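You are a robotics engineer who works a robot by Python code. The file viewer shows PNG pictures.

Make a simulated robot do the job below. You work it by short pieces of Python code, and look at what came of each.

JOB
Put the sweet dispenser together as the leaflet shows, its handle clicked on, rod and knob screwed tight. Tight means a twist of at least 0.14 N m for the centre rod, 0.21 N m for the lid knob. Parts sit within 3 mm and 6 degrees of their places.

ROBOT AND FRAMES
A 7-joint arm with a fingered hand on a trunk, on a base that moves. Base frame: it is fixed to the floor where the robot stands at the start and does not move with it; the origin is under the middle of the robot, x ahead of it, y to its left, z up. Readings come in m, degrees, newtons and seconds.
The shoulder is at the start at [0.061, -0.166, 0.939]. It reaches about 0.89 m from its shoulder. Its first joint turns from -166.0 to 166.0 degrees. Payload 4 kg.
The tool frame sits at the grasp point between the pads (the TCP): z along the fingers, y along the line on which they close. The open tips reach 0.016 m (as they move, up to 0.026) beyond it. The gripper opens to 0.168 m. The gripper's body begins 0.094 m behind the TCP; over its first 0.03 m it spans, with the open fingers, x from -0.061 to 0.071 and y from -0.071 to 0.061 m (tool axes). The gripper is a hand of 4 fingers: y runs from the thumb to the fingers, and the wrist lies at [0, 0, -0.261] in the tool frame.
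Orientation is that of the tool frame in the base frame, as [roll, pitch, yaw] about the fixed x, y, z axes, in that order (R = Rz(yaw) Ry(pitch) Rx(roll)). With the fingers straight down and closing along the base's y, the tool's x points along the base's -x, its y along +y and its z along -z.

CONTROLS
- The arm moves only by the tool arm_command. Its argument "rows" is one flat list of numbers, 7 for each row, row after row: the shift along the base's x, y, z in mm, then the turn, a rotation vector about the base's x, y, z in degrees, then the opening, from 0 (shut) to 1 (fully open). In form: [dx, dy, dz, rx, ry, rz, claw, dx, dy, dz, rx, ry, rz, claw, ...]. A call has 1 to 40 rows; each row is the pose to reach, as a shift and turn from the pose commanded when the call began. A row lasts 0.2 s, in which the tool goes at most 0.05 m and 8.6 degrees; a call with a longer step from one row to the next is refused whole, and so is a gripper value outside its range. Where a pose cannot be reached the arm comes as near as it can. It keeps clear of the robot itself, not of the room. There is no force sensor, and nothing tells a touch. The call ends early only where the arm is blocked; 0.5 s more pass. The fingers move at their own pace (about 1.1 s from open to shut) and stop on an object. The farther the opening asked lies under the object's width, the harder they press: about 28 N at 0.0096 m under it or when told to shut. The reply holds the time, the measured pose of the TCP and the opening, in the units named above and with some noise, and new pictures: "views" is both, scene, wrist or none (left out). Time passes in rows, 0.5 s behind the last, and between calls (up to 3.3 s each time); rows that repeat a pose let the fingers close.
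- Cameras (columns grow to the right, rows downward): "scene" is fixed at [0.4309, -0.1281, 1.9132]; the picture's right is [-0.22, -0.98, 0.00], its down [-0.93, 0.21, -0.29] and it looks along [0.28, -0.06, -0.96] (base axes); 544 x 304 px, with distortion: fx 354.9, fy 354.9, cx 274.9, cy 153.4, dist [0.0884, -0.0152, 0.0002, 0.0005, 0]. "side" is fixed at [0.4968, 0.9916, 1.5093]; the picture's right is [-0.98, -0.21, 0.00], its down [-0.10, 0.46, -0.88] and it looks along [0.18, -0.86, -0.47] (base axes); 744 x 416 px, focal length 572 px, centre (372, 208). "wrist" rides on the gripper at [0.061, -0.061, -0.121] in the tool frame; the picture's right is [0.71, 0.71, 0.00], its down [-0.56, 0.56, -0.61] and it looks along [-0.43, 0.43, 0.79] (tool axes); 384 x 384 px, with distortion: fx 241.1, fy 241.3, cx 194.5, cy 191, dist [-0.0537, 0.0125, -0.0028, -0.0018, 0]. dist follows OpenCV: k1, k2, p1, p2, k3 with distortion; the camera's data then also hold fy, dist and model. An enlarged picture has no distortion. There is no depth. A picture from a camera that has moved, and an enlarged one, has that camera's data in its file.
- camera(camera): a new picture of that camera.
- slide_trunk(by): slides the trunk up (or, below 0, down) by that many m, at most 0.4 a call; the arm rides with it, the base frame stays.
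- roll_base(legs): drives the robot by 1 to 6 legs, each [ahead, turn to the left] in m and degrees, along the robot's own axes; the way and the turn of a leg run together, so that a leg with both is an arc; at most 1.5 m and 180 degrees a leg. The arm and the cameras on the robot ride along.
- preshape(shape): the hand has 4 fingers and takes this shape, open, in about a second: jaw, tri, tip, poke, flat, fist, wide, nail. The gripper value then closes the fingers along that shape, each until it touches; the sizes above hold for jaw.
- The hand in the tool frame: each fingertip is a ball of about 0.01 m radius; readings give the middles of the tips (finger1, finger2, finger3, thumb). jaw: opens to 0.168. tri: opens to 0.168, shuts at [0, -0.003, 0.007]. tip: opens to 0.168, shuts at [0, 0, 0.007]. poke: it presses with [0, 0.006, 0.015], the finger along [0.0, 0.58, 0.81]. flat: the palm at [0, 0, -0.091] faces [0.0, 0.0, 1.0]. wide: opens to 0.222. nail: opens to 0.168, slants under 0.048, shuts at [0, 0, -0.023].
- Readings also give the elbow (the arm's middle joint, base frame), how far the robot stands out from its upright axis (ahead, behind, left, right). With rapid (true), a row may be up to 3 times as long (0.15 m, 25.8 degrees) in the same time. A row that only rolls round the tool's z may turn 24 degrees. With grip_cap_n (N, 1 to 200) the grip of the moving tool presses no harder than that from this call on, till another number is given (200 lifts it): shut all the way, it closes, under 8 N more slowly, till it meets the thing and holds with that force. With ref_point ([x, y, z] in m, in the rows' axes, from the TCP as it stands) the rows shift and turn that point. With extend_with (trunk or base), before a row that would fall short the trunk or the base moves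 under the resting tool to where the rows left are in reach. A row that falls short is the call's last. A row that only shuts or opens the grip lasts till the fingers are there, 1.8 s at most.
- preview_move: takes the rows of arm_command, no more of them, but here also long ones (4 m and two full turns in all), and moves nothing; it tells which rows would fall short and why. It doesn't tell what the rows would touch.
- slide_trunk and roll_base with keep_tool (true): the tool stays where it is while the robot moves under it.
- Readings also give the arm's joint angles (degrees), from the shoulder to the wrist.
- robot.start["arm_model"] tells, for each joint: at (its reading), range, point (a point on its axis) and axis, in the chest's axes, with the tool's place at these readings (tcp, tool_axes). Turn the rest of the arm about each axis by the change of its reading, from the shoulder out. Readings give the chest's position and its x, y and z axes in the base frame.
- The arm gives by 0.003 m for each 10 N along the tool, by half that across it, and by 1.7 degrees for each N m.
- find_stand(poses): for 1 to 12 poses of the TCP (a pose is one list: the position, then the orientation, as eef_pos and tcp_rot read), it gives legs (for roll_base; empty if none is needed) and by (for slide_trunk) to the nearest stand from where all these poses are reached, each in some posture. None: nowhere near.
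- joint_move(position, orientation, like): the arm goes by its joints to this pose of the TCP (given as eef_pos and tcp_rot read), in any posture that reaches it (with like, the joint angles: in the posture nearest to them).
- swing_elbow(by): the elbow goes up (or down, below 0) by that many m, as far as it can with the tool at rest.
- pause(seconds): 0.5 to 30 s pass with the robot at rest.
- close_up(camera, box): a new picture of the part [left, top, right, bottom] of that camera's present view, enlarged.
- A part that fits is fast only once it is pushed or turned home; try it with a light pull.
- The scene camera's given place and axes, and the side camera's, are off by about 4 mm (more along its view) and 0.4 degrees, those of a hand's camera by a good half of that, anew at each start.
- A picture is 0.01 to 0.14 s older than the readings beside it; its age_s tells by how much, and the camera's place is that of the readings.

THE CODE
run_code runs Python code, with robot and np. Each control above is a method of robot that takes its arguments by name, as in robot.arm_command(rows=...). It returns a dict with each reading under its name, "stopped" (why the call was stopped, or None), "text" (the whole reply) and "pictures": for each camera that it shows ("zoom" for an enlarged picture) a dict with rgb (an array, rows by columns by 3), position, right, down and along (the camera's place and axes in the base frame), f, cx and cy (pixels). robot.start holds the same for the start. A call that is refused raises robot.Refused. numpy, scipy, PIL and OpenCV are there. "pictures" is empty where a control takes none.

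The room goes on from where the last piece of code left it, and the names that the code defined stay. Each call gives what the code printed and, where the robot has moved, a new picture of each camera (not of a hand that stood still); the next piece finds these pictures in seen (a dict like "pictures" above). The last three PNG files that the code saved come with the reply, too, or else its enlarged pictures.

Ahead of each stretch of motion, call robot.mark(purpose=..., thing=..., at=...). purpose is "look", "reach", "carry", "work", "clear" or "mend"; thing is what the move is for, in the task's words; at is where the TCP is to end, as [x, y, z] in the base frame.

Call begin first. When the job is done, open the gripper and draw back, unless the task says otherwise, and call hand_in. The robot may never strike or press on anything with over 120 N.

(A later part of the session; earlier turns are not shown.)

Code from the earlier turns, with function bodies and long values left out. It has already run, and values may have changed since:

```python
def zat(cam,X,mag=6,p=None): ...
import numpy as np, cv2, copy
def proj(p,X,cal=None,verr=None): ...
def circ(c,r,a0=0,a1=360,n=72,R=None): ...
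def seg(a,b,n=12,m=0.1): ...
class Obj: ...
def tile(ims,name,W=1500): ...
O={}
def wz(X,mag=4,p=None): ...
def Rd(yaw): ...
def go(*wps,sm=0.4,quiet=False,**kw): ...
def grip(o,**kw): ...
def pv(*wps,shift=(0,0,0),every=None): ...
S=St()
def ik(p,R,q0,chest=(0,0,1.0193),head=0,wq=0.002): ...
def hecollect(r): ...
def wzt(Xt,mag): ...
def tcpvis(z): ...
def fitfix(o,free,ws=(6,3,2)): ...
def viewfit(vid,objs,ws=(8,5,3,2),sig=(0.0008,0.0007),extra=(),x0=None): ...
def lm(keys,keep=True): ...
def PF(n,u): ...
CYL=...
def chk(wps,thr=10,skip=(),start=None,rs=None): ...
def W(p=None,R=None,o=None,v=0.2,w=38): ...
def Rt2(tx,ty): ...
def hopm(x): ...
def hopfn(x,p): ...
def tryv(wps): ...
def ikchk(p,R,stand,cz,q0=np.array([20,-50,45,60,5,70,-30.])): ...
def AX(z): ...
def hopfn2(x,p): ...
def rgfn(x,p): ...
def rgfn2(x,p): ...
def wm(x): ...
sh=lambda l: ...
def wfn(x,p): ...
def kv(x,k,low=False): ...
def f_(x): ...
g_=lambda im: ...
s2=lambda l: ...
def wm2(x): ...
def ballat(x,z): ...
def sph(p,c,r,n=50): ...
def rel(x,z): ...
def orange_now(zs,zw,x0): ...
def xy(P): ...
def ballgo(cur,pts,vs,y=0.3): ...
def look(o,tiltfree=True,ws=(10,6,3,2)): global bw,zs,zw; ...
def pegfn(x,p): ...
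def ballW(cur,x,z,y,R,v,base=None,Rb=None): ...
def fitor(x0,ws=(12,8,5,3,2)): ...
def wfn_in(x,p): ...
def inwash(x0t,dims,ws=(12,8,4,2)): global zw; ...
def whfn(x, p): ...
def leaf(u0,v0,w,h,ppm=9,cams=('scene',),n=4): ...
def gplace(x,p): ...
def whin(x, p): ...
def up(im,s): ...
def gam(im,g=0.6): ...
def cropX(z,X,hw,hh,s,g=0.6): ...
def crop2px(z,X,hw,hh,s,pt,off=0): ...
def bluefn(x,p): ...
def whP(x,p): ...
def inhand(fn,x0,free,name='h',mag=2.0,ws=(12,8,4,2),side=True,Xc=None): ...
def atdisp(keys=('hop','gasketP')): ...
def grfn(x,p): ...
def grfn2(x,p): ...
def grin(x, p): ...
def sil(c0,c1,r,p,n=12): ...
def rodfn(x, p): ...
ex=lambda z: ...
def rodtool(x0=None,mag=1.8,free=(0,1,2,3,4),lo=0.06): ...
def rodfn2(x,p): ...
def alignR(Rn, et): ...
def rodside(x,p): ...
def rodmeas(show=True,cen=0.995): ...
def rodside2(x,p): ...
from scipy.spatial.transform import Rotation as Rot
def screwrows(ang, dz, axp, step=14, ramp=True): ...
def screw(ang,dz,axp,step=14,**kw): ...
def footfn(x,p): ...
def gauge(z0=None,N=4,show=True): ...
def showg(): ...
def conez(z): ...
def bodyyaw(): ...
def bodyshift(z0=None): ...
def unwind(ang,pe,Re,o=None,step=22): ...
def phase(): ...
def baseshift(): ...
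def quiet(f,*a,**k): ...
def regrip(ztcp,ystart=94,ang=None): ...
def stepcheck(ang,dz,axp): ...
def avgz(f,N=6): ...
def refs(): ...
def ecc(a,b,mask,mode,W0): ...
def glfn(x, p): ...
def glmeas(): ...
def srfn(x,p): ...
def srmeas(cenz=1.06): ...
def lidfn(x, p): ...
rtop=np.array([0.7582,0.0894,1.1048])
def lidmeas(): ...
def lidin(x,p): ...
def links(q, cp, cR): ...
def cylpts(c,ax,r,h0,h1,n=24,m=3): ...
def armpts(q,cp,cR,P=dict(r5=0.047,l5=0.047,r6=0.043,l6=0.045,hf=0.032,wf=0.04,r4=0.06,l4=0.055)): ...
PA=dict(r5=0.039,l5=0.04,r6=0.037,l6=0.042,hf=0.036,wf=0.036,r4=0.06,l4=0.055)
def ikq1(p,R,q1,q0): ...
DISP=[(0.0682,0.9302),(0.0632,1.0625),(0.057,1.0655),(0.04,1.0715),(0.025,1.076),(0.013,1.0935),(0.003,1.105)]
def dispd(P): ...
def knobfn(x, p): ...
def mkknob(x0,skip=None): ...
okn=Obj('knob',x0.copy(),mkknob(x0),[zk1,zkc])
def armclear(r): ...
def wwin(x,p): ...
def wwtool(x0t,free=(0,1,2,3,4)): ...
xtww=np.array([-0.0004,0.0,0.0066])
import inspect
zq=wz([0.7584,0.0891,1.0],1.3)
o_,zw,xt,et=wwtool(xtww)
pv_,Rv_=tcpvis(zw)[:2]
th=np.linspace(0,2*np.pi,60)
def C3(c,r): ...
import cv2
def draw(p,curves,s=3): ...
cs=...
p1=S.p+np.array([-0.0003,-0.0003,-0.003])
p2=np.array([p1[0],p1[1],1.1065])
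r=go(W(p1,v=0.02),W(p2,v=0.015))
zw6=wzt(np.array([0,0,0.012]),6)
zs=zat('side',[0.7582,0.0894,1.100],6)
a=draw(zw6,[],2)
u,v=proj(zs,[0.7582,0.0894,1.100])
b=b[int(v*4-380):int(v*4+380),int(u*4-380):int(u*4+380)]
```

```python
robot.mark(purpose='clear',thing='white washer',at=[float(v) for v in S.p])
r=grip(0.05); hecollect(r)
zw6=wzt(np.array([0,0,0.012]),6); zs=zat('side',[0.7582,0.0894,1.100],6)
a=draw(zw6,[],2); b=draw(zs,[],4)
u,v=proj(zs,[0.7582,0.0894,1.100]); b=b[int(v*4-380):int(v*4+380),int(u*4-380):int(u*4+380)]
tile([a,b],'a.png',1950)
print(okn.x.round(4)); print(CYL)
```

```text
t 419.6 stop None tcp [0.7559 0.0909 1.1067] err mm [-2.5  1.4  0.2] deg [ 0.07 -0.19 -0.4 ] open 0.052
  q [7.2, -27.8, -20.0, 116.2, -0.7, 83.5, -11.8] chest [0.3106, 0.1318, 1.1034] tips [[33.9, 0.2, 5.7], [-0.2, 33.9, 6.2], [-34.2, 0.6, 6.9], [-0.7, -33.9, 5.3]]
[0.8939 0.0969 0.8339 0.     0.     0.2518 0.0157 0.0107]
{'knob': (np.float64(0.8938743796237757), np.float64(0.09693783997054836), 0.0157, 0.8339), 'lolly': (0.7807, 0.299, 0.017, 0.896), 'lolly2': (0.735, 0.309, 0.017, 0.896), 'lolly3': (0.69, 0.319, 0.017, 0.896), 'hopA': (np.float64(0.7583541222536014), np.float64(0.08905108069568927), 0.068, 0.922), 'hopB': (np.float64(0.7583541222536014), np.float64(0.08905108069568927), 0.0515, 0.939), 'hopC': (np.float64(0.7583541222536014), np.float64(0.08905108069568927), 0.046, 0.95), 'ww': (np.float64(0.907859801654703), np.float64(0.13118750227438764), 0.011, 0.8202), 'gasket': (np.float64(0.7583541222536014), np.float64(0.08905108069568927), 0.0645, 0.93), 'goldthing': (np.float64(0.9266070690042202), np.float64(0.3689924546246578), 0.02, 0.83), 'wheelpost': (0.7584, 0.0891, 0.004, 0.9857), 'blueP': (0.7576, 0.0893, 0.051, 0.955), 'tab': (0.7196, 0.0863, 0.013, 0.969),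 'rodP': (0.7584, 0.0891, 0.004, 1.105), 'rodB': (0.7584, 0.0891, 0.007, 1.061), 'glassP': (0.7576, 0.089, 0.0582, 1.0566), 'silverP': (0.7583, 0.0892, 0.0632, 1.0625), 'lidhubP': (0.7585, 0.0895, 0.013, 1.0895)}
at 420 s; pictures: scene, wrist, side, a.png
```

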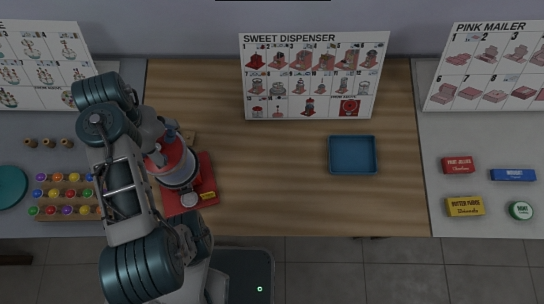

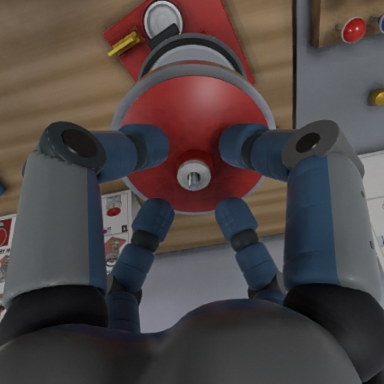

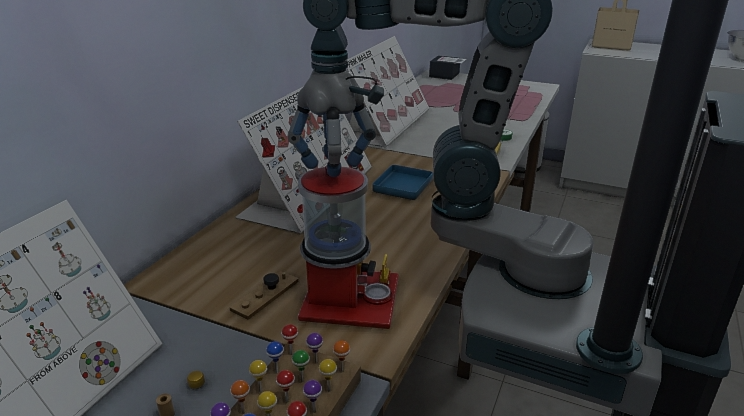

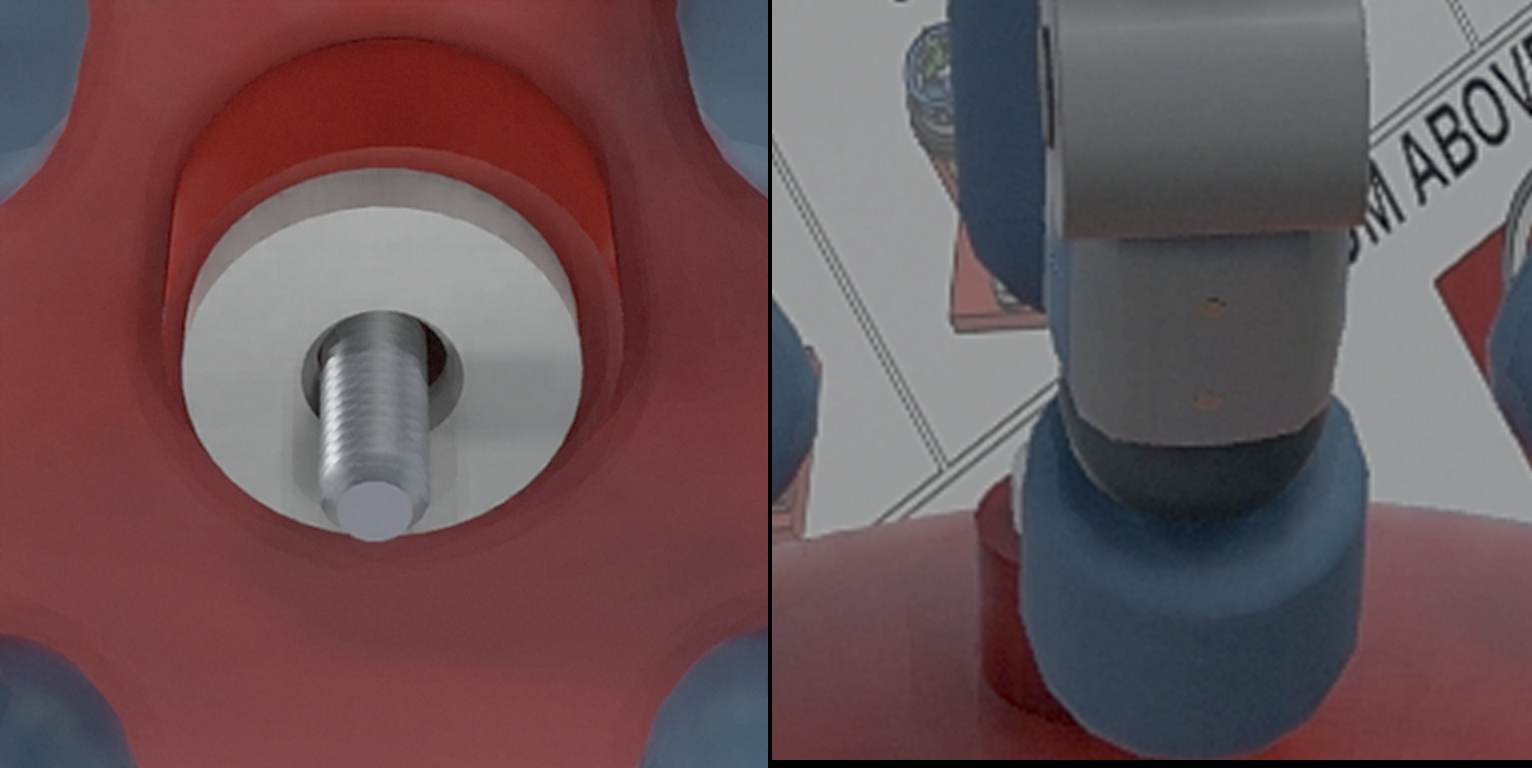

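```python
zq=wz([0.7584,0.0891,1.0],1.3)
lm(['gasketP'],keep=False)
out=viewfit(S.n,[],extra=[(O['glassP'],zq),(O['silverP'],zq)])
zw6=wzt(np.array([0,0,0.012]),6)
def ftop(x,p): return [circ(np.array(x[:3]),x[3])]
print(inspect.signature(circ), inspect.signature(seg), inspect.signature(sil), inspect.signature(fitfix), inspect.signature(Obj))
CYL.pop('ww',None)
CYL['wwP']=(0.7583,0.0893,0.011,1.0936)
kc=okn.x[:3].copy()
CYL['rodpeg']=(kc[0]+0.038*np.cos(np.radians(247.8)),kc[1]+0.038*np.sin(np.radians(247.8)),0.008,0.8206)
CYL['wwped']=(0.9079,0.1312,0.008,0.8165)
for yw in (35,42,48):
  for dx in (0.0,0.010):
    wps=[W([S.p[0],S.p[1],1.137],v=0.1),W([0.86,0.095,1.14],Rd(-25),v=0.18),W([kc[0]+dx+0.008,kc[1],1.08],Rd(yw-25),v=0.18),W([kc[0]+dx,kc[1],0.98],Rd(yw),v=0.18),W([kc[0]+dx,kc[1],0.89],v=0.18),W([kc[0],kc[1],0.865],v=0.08),W([kc[0],kc[1],0.835],v=0.05)]
    print(yw,dx); chk(wps,thr=15)
```

```text
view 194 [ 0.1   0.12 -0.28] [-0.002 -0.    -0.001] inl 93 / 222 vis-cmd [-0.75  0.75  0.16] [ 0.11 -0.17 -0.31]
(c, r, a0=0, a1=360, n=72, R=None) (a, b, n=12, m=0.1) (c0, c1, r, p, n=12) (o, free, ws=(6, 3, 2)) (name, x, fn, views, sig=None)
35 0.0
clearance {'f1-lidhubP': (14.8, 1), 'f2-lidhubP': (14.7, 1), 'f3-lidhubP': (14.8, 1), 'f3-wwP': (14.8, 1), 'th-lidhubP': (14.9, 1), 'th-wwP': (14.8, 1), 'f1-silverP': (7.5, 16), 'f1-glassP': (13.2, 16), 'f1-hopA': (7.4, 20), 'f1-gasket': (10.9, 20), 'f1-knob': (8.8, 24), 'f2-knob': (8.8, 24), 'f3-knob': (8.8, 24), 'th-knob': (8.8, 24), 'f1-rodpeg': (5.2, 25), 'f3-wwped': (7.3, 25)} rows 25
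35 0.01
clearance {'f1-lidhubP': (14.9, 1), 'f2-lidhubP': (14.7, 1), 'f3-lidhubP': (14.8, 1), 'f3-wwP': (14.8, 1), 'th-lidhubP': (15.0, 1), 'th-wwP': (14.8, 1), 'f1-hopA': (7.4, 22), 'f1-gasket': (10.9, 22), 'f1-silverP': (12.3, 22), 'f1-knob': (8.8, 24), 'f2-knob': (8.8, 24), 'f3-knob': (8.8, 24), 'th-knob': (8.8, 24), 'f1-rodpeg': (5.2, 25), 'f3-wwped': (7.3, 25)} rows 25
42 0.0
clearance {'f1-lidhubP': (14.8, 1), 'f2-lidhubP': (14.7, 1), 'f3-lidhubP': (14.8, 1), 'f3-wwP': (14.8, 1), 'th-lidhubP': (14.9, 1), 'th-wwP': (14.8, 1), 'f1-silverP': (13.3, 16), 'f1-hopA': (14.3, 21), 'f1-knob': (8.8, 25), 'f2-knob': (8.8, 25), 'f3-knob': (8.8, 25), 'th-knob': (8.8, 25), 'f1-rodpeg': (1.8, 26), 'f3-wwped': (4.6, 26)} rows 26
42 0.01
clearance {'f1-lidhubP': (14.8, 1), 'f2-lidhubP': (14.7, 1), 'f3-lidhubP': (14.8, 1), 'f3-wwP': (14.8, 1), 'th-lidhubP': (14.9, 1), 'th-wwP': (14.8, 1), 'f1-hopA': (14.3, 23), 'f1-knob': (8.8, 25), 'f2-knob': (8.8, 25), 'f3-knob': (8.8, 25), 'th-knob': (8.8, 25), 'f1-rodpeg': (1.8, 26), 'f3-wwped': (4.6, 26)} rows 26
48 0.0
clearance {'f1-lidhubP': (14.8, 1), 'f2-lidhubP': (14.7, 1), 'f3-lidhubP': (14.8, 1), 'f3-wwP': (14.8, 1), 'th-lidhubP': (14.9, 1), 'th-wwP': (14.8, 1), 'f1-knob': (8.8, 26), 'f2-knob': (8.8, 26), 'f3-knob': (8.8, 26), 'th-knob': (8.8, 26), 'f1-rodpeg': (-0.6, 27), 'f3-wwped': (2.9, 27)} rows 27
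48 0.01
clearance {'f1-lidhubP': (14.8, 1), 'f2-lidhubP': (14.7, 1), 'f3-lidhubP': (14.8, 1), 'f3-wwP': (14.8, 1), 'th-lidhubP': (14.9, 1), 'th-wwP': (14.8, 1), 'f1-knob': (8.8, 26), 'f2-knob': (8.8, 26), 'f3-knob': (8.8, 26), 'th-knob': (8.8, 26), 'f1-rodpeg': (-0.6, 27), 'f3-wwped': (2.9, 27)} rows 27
at 420 s; pictures: 1434_zoom.png, 1435_zoom.png, 1436_zoom.png
```

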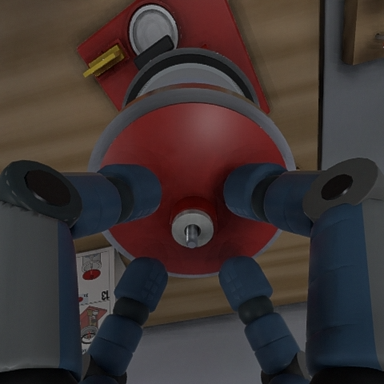

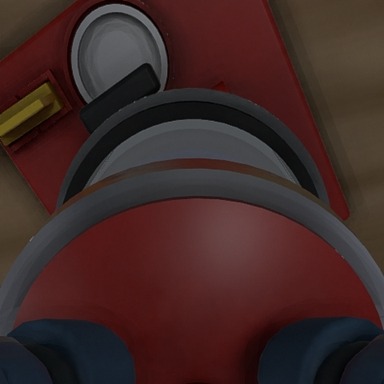

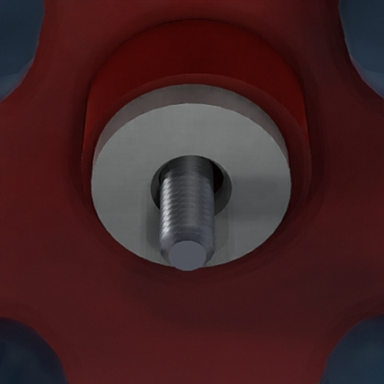

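```python
def ftop(x,p): return [circ(np.array(x[:3]),x[3])]
ort=Obj('rtop',np.r_[rtop,0.0019],ftop,[zw6]); fitfix(ort,[0,1,3],ws=(8,5,3)); print(ort.x)
zrt_a=zw6
yw=35; dx=0.010
wps=[W([S.p[0],S.p[1],1.137],v=0.1),W([0.86,0.095,1.14],Rd(-25),v=0.18),W([kc[0]+dx+0.008,kc[1],1.08],Rd(yw-25),v=0.18),W([kc[0]+dx,kc[1],0.98],Rd(yw),v=0.18),W([kc[0]+dx*0.8,kc[1],0.90],v=0.16),W([kc[0]+0.002,kc[1],0.866],v=0.07)]
chk(wps,thr=13); pv(*wps)
```

```text
rtop [0.7579 0.0892 1.1048 0.002 ] ['wrist 0.09px 67/72']
[0.7579 0.0892 1.1048 0.002 ]
clearance {'f1-hopA': (9.3, 23), 'f1-gasket': (12.8, 23)} rows 23
at 420 s; pictures: scene, wrist, side
```

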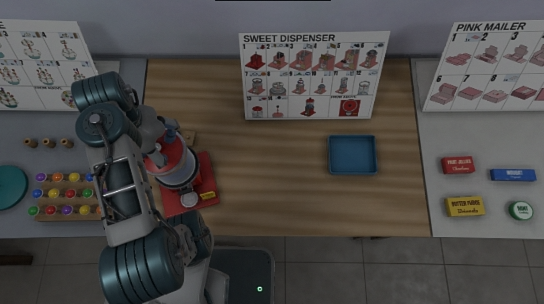

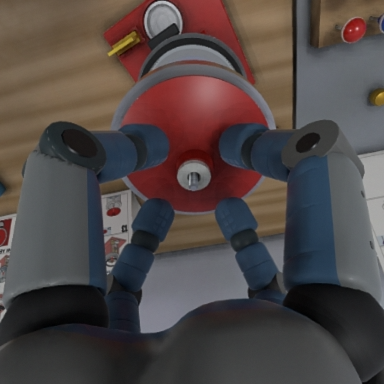

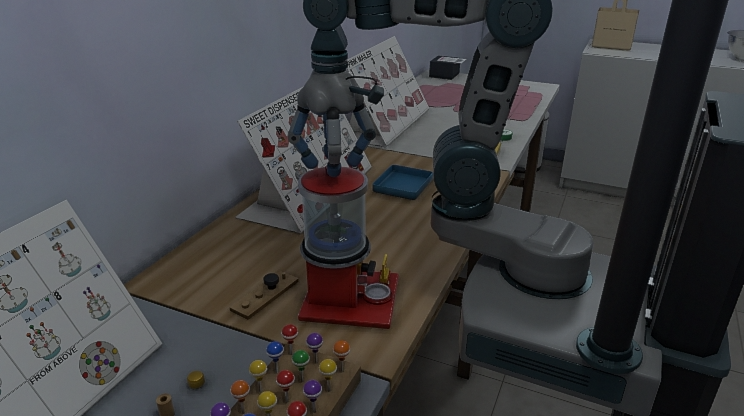

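```python
x=pv(*wps); print(x if not isinstance(x,dict) else x.get('text'))
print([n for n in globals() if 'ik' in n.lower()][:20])
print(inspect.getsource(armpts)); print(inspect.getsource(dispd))
```

```text
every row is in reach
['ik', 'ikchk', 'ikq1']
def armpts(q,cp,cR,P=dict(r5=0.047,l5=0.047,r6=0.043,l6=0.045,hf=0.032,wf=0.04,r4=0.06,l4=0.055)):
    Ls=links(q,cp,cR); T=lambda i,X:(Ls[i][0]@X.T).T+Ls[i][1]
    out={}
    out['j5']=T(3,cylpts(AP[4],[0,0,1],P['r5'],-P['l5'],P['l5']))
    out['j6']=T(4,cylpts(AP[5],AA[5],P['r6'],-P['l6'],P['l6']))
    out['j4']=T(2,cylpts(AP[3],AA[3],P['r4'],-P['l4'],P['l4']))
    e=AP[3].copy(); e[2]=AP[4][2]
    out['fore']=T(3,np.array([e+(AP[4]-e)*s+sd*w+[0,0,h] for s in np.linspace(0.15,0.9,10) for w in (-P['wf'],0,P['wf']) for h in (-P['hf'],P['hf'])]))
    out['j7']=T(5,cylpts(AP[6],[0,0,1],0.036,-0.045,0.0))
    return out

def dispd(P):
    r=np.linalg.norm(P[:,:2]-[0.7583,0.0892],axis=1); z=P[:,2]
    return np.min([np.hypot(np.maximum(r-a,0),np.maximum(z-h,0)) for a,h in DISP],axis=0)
at 420 s; pictures: scene, wrist, side
```

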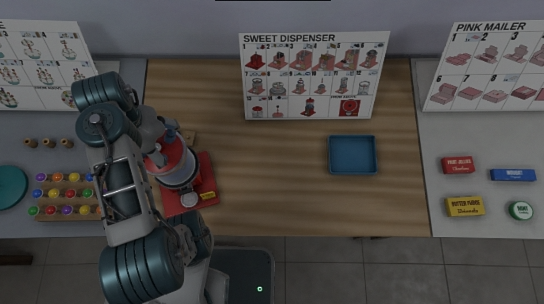

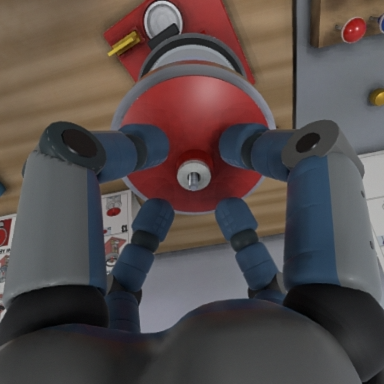

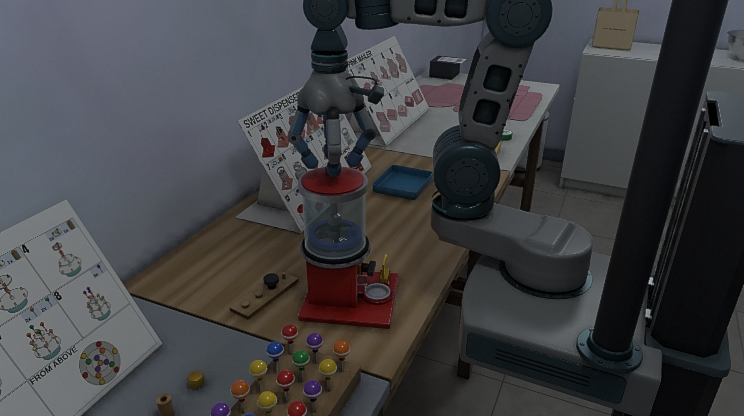

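```python
wps[-2]=W([kc[0]+dx*0.8,kc[1],0.915],v=0.16); wps[-1]=W([kc[0]+0.004,kc[1],0.88],v=0.08)
chk(wps,thr=13)
robot.mark(purpose='reach',thing='lid knob',at=[float(kc[0]),float(kc[1]),0.835])
r=go(*wps); hecollect(r); armclear(r)
zk=wz(kc-[0,0,0.008],4)
tile([draw(zk,[(C3(kc,0.0157),(0,255,0))],2)],'a.png',1950)
```

```text
clearance {'f1-hopA': (11.2, 22)} rows 22
t 424.5 stop None tcp [0.8956 0.0976 0.8802] err mm [-2.3  0.7  0.2] deg [ 0.11  0.2  -0.1 ] open 0.0522
  q [19.7, -43.1, 30.1, 103.7, -0.2, 46.3, -114.7] chest [0.3106, 0.1318, 1.103] tips [[33.9, 0.2, 5.7], [-0.2, 33.9, 6.2], [-34.2, 0.6, 6.9], [-0.7, -33.9, 5.3]]
arm clearance {'j5': 75, 'j6': 71, 'j4': 168, 'fore': 87, 'j7': 39}
at 424 s; pictures: scene, wrist, side, a.png
```

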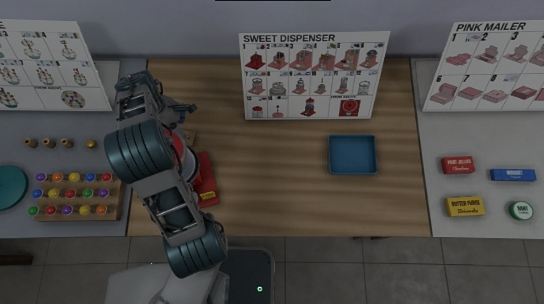

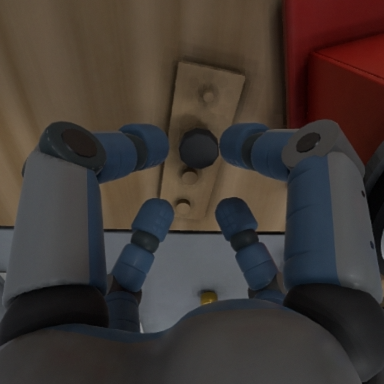

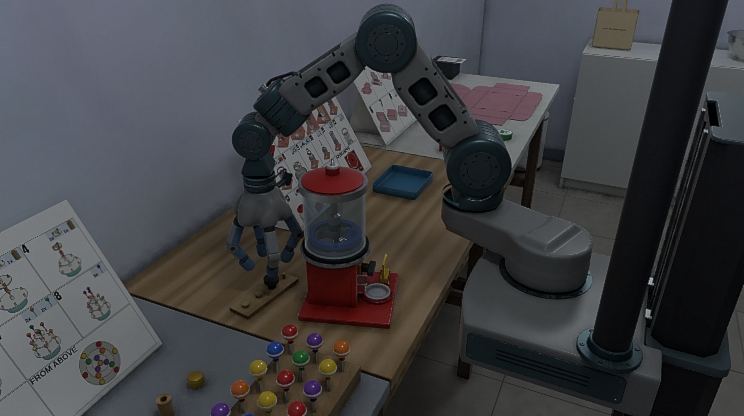

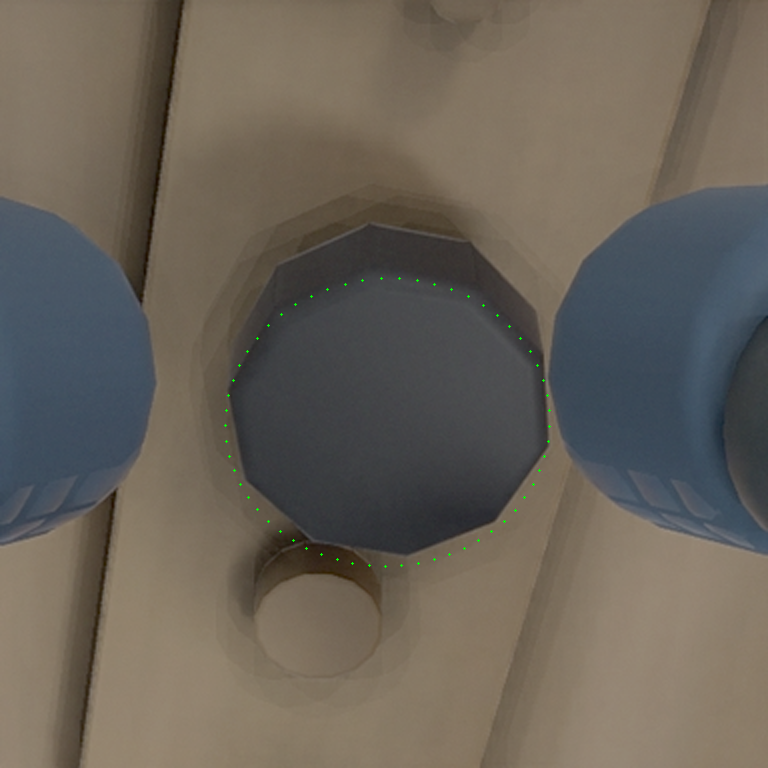

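```python
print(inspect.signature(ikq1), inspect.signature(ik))
k2=Obj('kn2',okn.x.copy(),mkknob(okn.x),[zk]); fitfix(k2,[0,1,5],ws=(10,6,3)); fitfix(k2,[0,1,5,6,7],ws=(4,3,2))
print(k2.x.round(4), np.degrees(k2.x[5]))
pv_,Rv_=tcpvis(zk)[:2]; print('vis-cmd',((pv_-S.p)*1000).round(1), Rot.from_matrix(Rv_@S.R.T).as_rotvec(degrees=True).round(2))
zsk=zat('side',kc,6)
k3=Obj('kn3',k2.x.copy(),mkknob(k2.x),[zk,zsk]); fitfix(k3,[0,1,2,5],ws=(4,3,2)); print(k3.x.round(4))
u,v=proj(zsk,kc)
b=draw(zsk,[(C3(k3.x[:3],0.0157),(0,255,0))],4); b=b[max(0,int(v*4-380)):int(v*4+380),int(u*4-380):int(u*4+380)]
tile([draw(zk,[(np.vstack(k3.fn(k3.x,zk)),(0,255,0))],2),b],'a.png',1950)
```

```text
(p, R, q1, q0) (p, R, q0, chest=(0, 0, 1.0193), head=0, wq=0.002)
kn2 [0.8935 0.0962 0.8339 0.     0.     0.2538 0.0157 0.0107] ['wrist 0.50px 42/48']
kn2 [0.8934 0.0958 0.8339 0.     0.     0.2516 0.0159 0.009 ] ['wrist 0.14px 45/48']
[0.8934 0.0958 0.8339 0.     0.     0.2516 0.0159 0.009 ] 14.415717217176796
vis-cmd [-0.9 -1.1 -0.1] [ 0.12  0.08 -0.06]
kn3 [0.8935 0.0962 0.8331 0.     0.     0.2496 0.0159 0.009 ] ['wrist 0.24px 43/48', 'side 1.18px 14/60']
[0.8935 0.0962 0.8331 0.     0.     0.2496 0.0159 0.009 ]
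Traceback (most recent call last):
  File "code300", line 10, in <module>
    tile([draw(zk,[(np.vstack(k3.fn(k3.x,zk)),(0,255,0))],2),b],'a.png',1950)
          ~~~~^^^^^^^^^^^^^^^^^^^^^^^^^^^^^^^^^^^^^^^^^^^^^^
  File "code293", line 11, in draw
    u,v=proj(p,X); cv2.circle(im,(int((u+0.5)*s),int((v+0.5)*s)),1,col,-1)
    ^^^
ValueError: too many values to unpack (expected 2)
at 424 s; pictures: 1445_zoom.png
```

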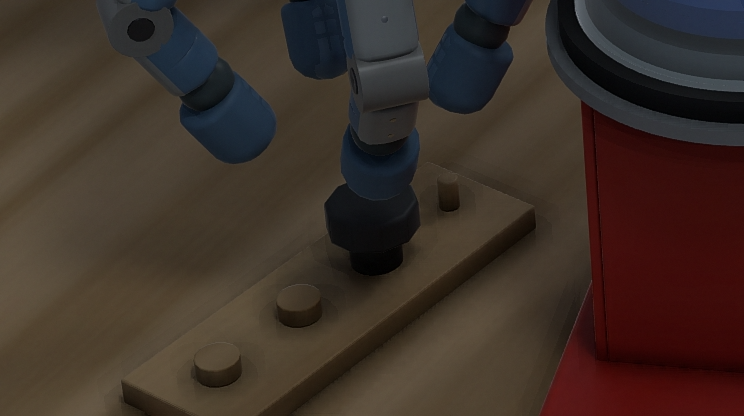

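```python
pg=np.array([0.8944,0.0971,0.835])
cp=np.array(r['chest position']); cR=np.array(r['chest axes']).T; q0=np.array(r['joint angles'])
for q1 in (10,20,30,40):
    try:
        q=ikq1(pg,S.R,q1,q0); q=q[0] if isinstance(q,tuple) else q
        ap=armpts(q,cp,cR,PA); print(q.round(0),{k:round(float(dispd(v).min())*1000) for k,v in ap.items()})
    except Exception as e: print(e)
print(DISP)
chk([W([pg[0]+0.001,pg[1],0.86],v=0.06),W(pg,v=0.04)],thr=12)
```

```text
[  10.  -30.   33.  110.   -0.   37. -118.] {'j5': 43, 'j6': 44, 'j4': 148, 'fore': 66, 'j7': 37}
[  20.  -44.   36.  104.   -0.   39. -115.] {'j5': 41, 'j6': 44, 'j4': 143, 'fore': 63, 'j7': 37}
[  30.  -56.   40.   98.   -0.   43. -112.] {'j5': 38, 'j6': 43, 'j4': 138, 'fore': 56, 'j7': 37}
[  40.  -68.   44.   89.   -0.   47. -110.] {'j5': 35, 'j6': 42, 'j4': 131, 'fore': 48, 'j7': 37}
[(0.0682, 0.9302), (0.0632, 1.0625), (0.057, 1.0655), (0.04, 1.0715), (0.025, 1.076), (0.013, 1.0935), (0.003, 1.105)]
clearance {'f1-hopA': (7.9, 7), 'f1-knob': (8.1, 5), 'f1-gasket': (11.4, 7), 'f2-knob': (8.5, 5), 'th-knob': (9.0, 6), 'f3-knob': (9.3, 7), 'f1-rodpeg': (5.0, 7), 'f3-wwped': (7.5, 7)} rows 7
at 424 s; pictures: none, as the robot has not moved
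```

```python
robot.mark(purpose='reach',thing='lid knob',at=[float(v) for v in pg])
r=go(W([pg[0]+0.001,pg[1],0.858],v=0.07),W(pg,v=0.04)); hecollect(r); armclear(r)
zk2=wzt(np.array([0,0,0.004]),3)
pv_,Rv_=tcpvis(zk2)[:2]; print('vis',pv_.round(4),'vis-cmd',((pv_-S.p)*1000).round(1))
k4=Obj('kn4',k3.x.copy(),mkknob(k3.x),[zk2]); fitfix(k4,[0,1,5],ws=(10,6,3)); fitfix(k4,[0,1,2,5],ws=(4,3,2))
print('tool',(Rv_.T@(k4.x[:3]-pv_)*1000).round(2))
zsk=zat('side',kc,6)
u,v=proj(zsk,kc)
b=draw(zsk,[],4); b=b[max(0,int(v*4-380)):int(v*4+380),int(u*4-380):int(u*4+380)]
tile([draw(zk2,[(C3(k4.x[:3],k4.x[6]),(0,255,0))],2),b],'a.png',1950)
```

```text
t 426.4 stop None tcp [0.8919 0.0977 0.8338] err mm [-2.5  0.6 -1.2] deg [ 0.11  0.2  -0.1 ] open 0.0522
  q [19.7, -43.4, 35.9, 105.1, -0.2, 39.0, -114.5] chest [0.3107, 0.1318, 1.103] tips [[33.9, 0.2, 5.7], [-0.2, 33.9, 6.2], [-34.2, 0.6, 6.9], [-0.7, -33.9, 5.3]]
arm clearance {'j5': 39, 'j6': 42, 'j4': 143, 'fore': 61, 'j7': 36}
vis [0.8934 0.096  0.835 ] vis-cmd [-1.  -1.1 -0. ]
kn4 [0.8932 0.0957 0.8331 0.     0.     0.2553 0.0159 0.009 ] ['wrist 0.51px 32/54']
kn4 [0.893  0.0947 0.8349 0.     0.     0.2509 0.0159 0.009 ] ['wrist 0.15px 46/54']
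tool [ 1.17 -0.84  0.06]
at 426 s; pictures: scene, wrist, side, a.png
```

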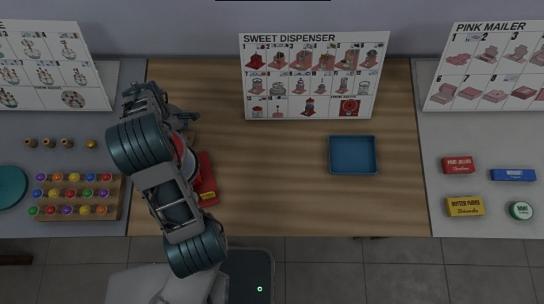

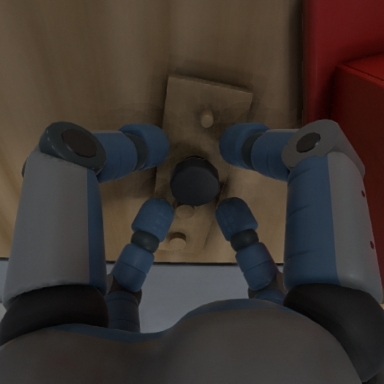

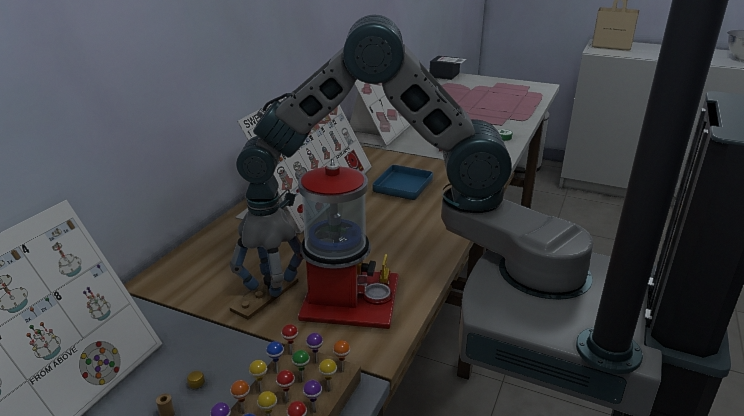

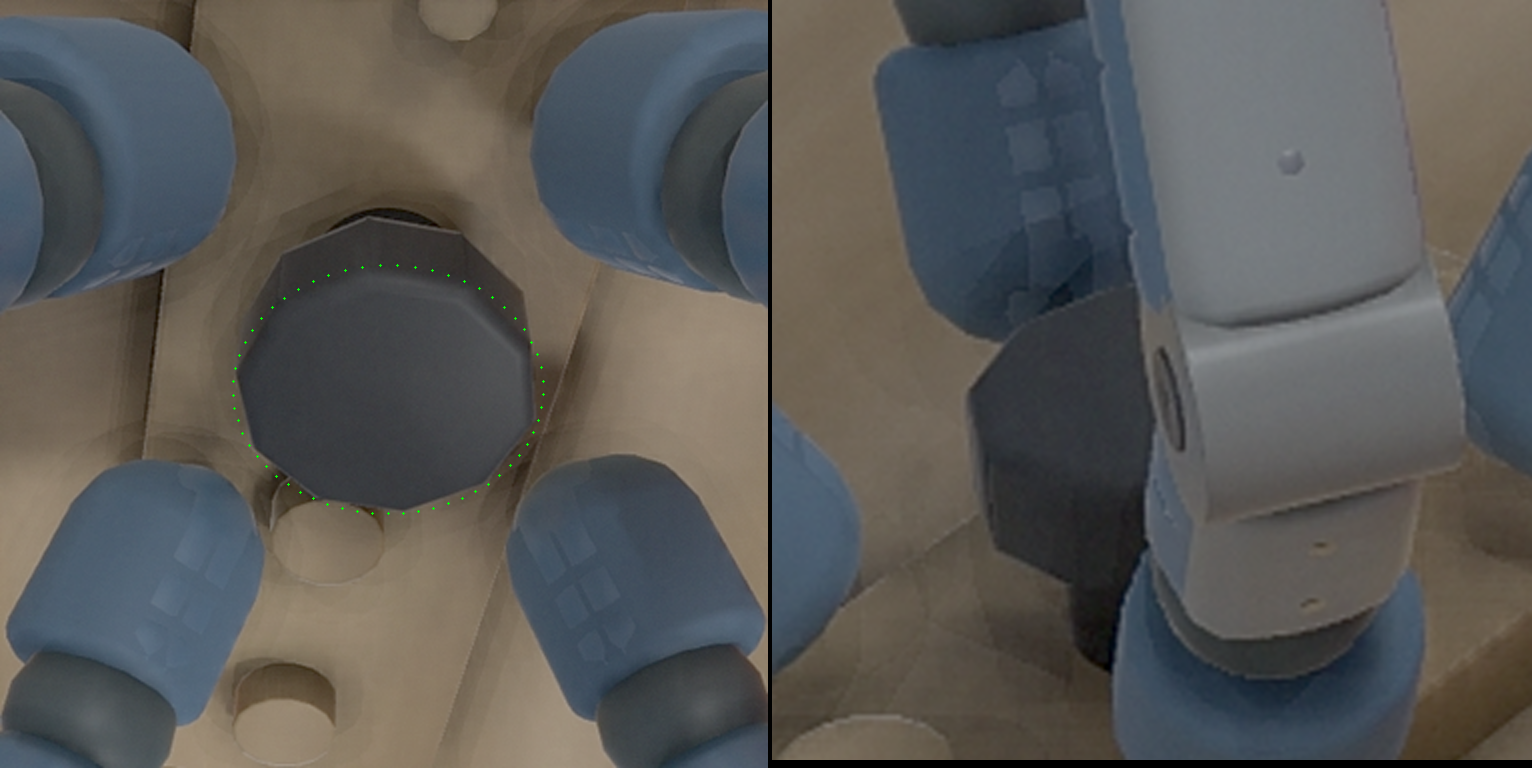

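```python
k5=Obj('kn5',k3.x.copy(),mkknob(k3.x),[zk,zk2]); fitfix(k5,[0,1,2,5,6,7],ws=(5,3,2)); print(k5.x.round(5))
print('tool',(Rv_.T@(k5.x[:3]-pv_)*1000).round(2))
r=grip(0.015,grip_cap_n=10); hecollect(r)
zk3=wzt(np.array([0,0,0.004]),3)
pv_,Rv_=tcpvis(zk3)[:2]
k6=Obj('kn6',k5.x.copy(),mkknob(k5.x),[zk3]); fitfix(k6,[0,1,5],ws=(10,6,3))
print('tool',(Rv_.T@(k6.x[:3]-pv_)*1000).round(2))
tile([draw(zk3,[(C3(k6.x[:3],k6.x[6]),(0,255,0))],2)],'a.png',1950)
```

```text
kn5 [0.8935 0.0966 0.8328 0.     0.     0.2529 0.0159 0.0106] ['wrist 0.13px 34/48', 'wrist 0.33px 37/54']
[0.8935 0.0966 0.8328 0.     0.     0.2529 0.0158 0.0106]
tool [-0.41  0.47  2.21]
t 427.5 stop None tcp [0.8918 0.0977 0.834 ] err mm [-2.6  0.6 -1. ] deg [ 0.11  0.2  -0.1 ] open 0.0293
  q [19.7, -43.4, 35.9, 105.1, -0.2, 39.0, -114.5] chest [0.3106, 0.1318, 1.1029] tips [[23.2, -0.1, 6.0], [0.2, 23.4, 5.9], [-22.7, -0.4, 6.4], [0.1, -21.6, 6.5]]
kn6 [0.894  0.0981 0.8328 0.     0.     0.2207 0.0159 0.0106] ['wrist 0.32px 33/54']
tool [-1.72  1.42  2.32]
at 428 s; pictures: scene, wrist, side, a.png
```

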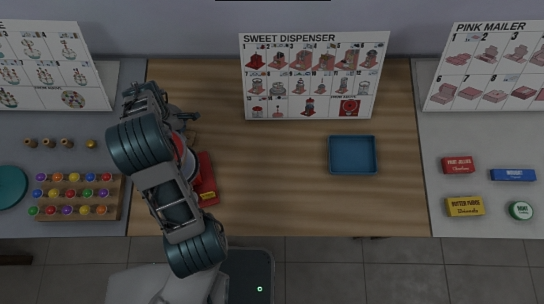

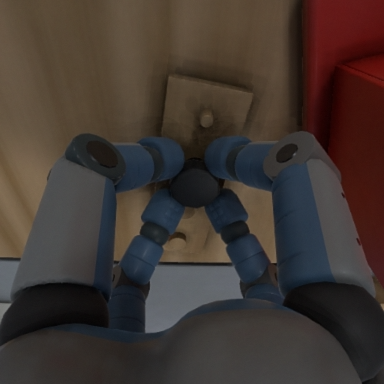

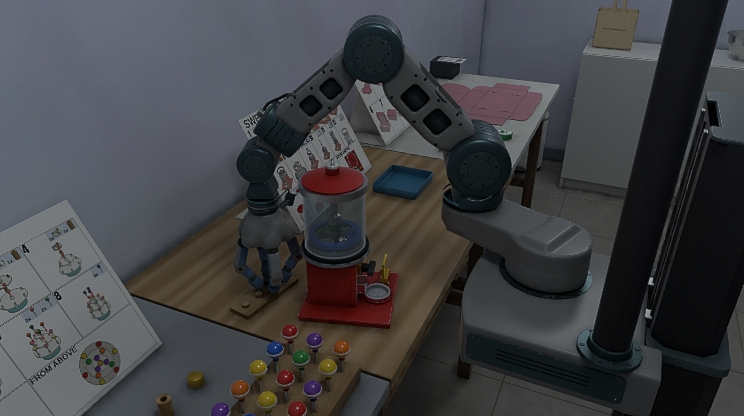

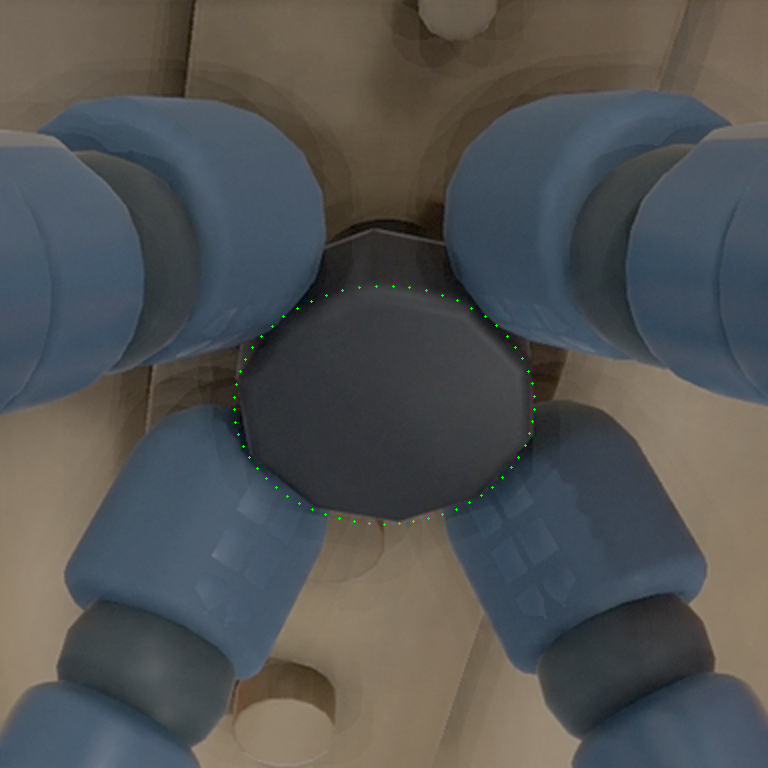

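```python
robot.mark(purpose='carry',thing='lid knob',at=[0.7582,0.0894,1.135])
r=go(W(S.p+[0,0,0.012],v=0.02),W(S.p+[0,0,0.03],v=0.04)); hecollect(r)
zk3=wzt(np.array([0,0,0.004]),3)
pv_,Rv_=tcpvis(zk3)[:2]
zsk=zat('side',kc+[0,0,0.015],6)
u,v=proj(zsk,kc+[0,0,0.015])
b=draw(zsk,[],4); b=b[max(0,int(v*4-380)):int(v*4+380),int(u*4-380):int(u*4+380)]
tile([draw(zk3,[],2),b],'a.png',1950)
```

```text
t 429.4 stop None tcp [0.8921 0.0966 0.8649] err mm [-2.3 -0.5 -0.1] deg [ 0.16  0.11 -0.1 ] open 0.0303
  q [19.7, -43.3, 31.4, 105.1, -0.2, 43.4, -114.5] chest [0.3106, 0.1318, 1.103] tips [[23.2, -0.1, 6.0], [0.2, 23.4, 5.9], [-22.7, -0.4, 6.4], [0.1, -21.6, 6.5]]
at 429 s; pictures: scene, wrist, side, a.png
```

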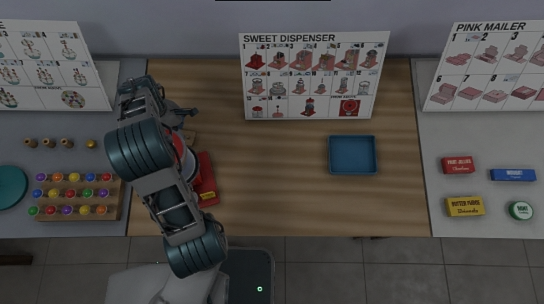

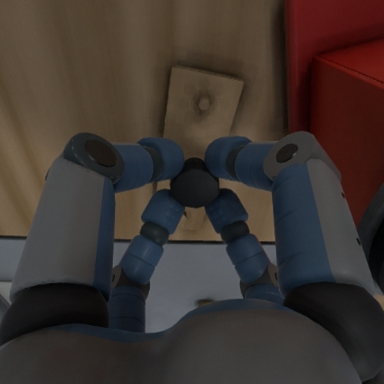

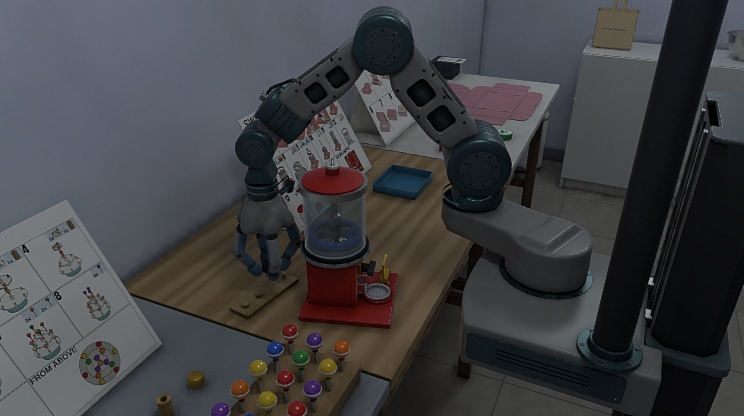

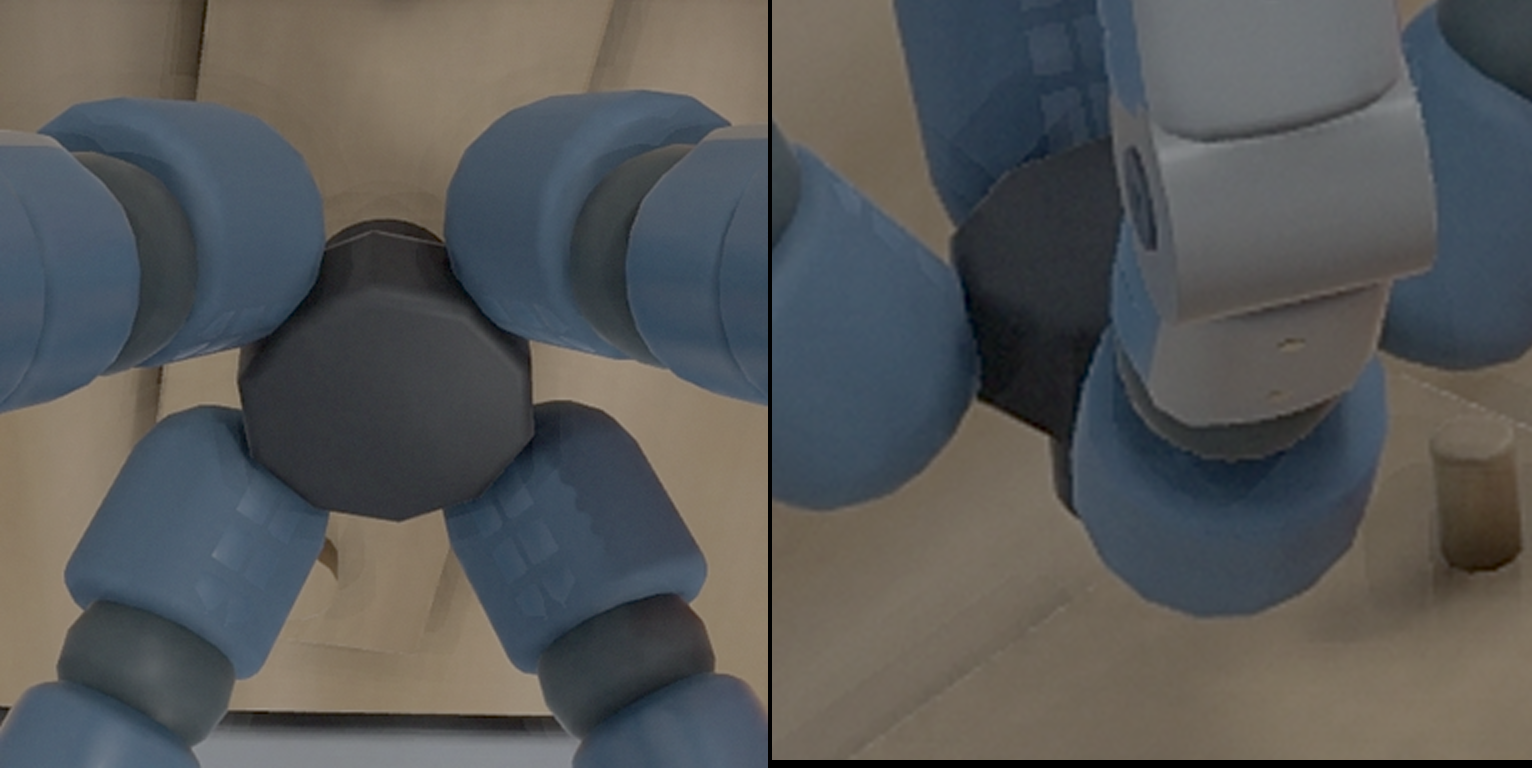

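```python
def mkknob2(x0,stem=True,skip=None):
    # x: c(3) top of straight side, tilt(2), phase, rv, hs, rt, ch, rs, L
    x0=np.array(x0,float)
    def fn(x,p):
        c=np.array(x[:3]); R=Rt2(x[3],x[4]); ez=R[:,2]; cam=np.array(p['position']); L=[]
        d=cam-x0[:3]; d/=np.linalg.norm(d); azc=np.degrees(np.arctan2(d[1],d[0]))
        for k in range(10):
            am=x0[5]+(k+0.5)*np.pi/5; f=np.array([np.cos(am),np.sin(am),0])@d
            da=(np.degrees(am)-azc+180)%360-180
            if skip and skip(p,da): continue
            a0=x[5]+k*np.pi/5; a1=a0+np.pi/5
            u0=R@np.array([np.cos(a0),np.sin(a0),0]); u1=R@np.array([np.cos(a1),np.sin(a1),0])
            if f<-0.05: L.append(seg(c+u0*x[6],c+u1*x[6],n=8,m=0.12))
            elif f>0.08: L.append(seg(c+u0*x[6]-ez*x[7],c+u1*x[6]-ez*x[7],n=8,m=0.12))
        if stem and p.get('cam')=='wrist': L.append(circ(c-ez*x[9],x[8],azc-28,azc+28,14,R))
        return L
    return fn
def drawo(o,p,s=3,col=(0,255,0)):
    return draw(p,[(np.asarray(c[0] if np.asarray(c).ndim==3 else c),col) for c in o.fn(o.x,p)],s)
print(type(circ(np.zeros(3),1)),np.asarray(circ(np.zeros(3),1)).shape)
x0=np.r_[k5.x[:8],0.009,0.0242]
k7=Obj('kn7',x0,mkknob2(x0),[zk2]); fitfix(k7,[0,1,5,6,7,8],ws=(5,3,2)); print(k7.x.round(5))
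k8=Obj('kn8',x0,mkknob2(x0,stem=False),[zk,zk2]); fitfix(k8,[0,1,2,5,6,7],ws=(5,3,2)); print(k8.x.round(5))
tile([drawo(k7,zk2,3)[250:900,250:900],drawo(k8,zk,3)[250:900,250:900]],'a.png',1950)
```

```text
<class 'tuple'> (2, 72, 3)
kn7 [0.8934 0.0965 0.8328 0.     0.     0.2475 0.0157 0.0112 0.0092 0.0242] ['wrist 0.17px 76/86']
[0.8934 0.0964 0.8328 0.     0.     0.2475 0.0158 0.0112 0.0092 0.0242]
kn8 [0.8936 0.097  0.8321 0.     0.     0.2515 0.0157 0.0116 0.009  0.0242] ['wrist 0.20px 59/64', 'wrist 0.22px 60/72']
[0.8936 0.097  0.8321 0.     0.     0.2515 0.0157 0.0116 0.009  0.0242]
at 429 s; pictures: a.png
```

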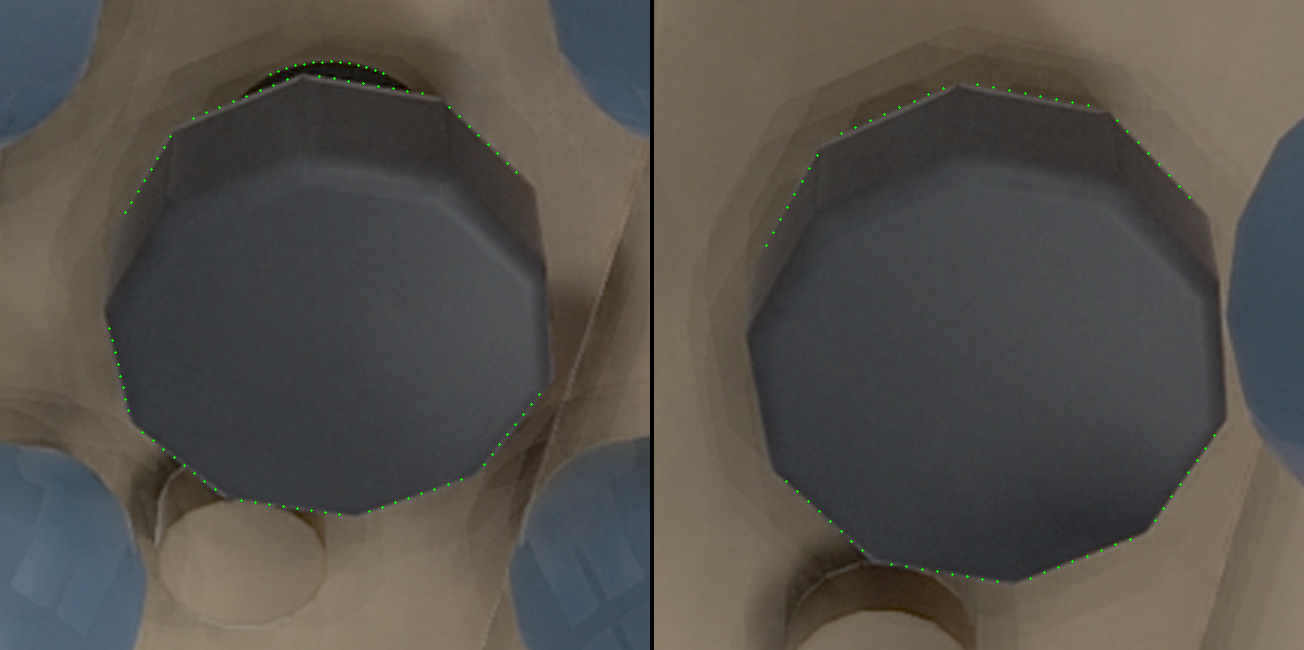

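```python
KP=k7.x[6:].copy()
def kntool(xt0,ph_t,free=(0,1,2,3,4,5),zw=None,show=True):
    zw=zw or wzt(np.array([0,0,0.005]),4); pv_,Rv_=tcpvis(zw)[:2]
    ph=np.arctan2(Rv_[1,0],Rv_[0,0])+ph_t
    x0=np.r_[pv_+Rv_@xt0,0,0,ph,KP]
    o=Obj('knh',x0,mkknob2(x0,skip=lambda p,da:30<abs(da)<75),[zw]); fitfix(o,[0,1,5],ws=(10,6,4)); fitfix(o,list(free),ws=(4,3,2))
    xt=Rv_.T@(o.x[:3]-pv_); ez=Rt2(o.x[3],o.x[4])[:,2]; et=Rv_.T@ez; xb=xt-et*KP[3]
    ph_t=o.x[5]-np.arctan2(Rv_[1,0],Rv_[0,0])
    print('knob top tool',(xt*1000).round(2),'axis',et.round(3),'stem bottom',(xb*1000).round(2),'ph',np.degrees(ph_t).round(1))
    return o,zw,xt,et,ph_t
ph_t=k6.x[5]-np.arctan2(Rv_[1,0],Rv_[0,0])
oh,zwh,xtk,etk,ph_t=kntool(np.array([-0.0003,0.0003,0.0005]),ph_t)
oh2=kntool(xtk,ph_t,free=(0,1,2,5),zw=zwh)[0]
tile([drawo(oh,zwh,3)[130:1000,130:1000],drawo(oh2,zwh,3)[130:1000,130:1000]],'a.png',1950)
```

```text
knh [0.8944 0.0973 0.8642 0.     0.     0.2925 0.0157 0.0112 0.0092 0.0242] ['wrist 0.53px 30/62']
knh [ 0.8943  0.0983  0.8629 -0.0158 -0.0105  0.2187  0.0157  0.0112  0.0092  0.0242] ['wrist 0.16px 55/62']
knob top tool [-1.21  1.51  1.79] axis [-0.004  0.022 -1.   ] stem bottom [-1.12  0.98 25.98] ph 157.6
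knh [0.8943 0.0982 0.8629 0.     0.     0.2205 0.0157 0.0112 0.0092 0.0242] ['wrist 0.45px 53/62']
knh [0.8943 0.0982 0.8629 0.     0.     0.2101 0.0157 0.0112 0.0092 0.0242] ['wrist 0.37px 48/62']
knob top tool [-1.15  1.36  1.8 ] axis [-0.003  0.003 -1.   ] stem bottom [-1.07  1.29 26.  ] ph 157.1
at 429 s; pictures: a.png
```

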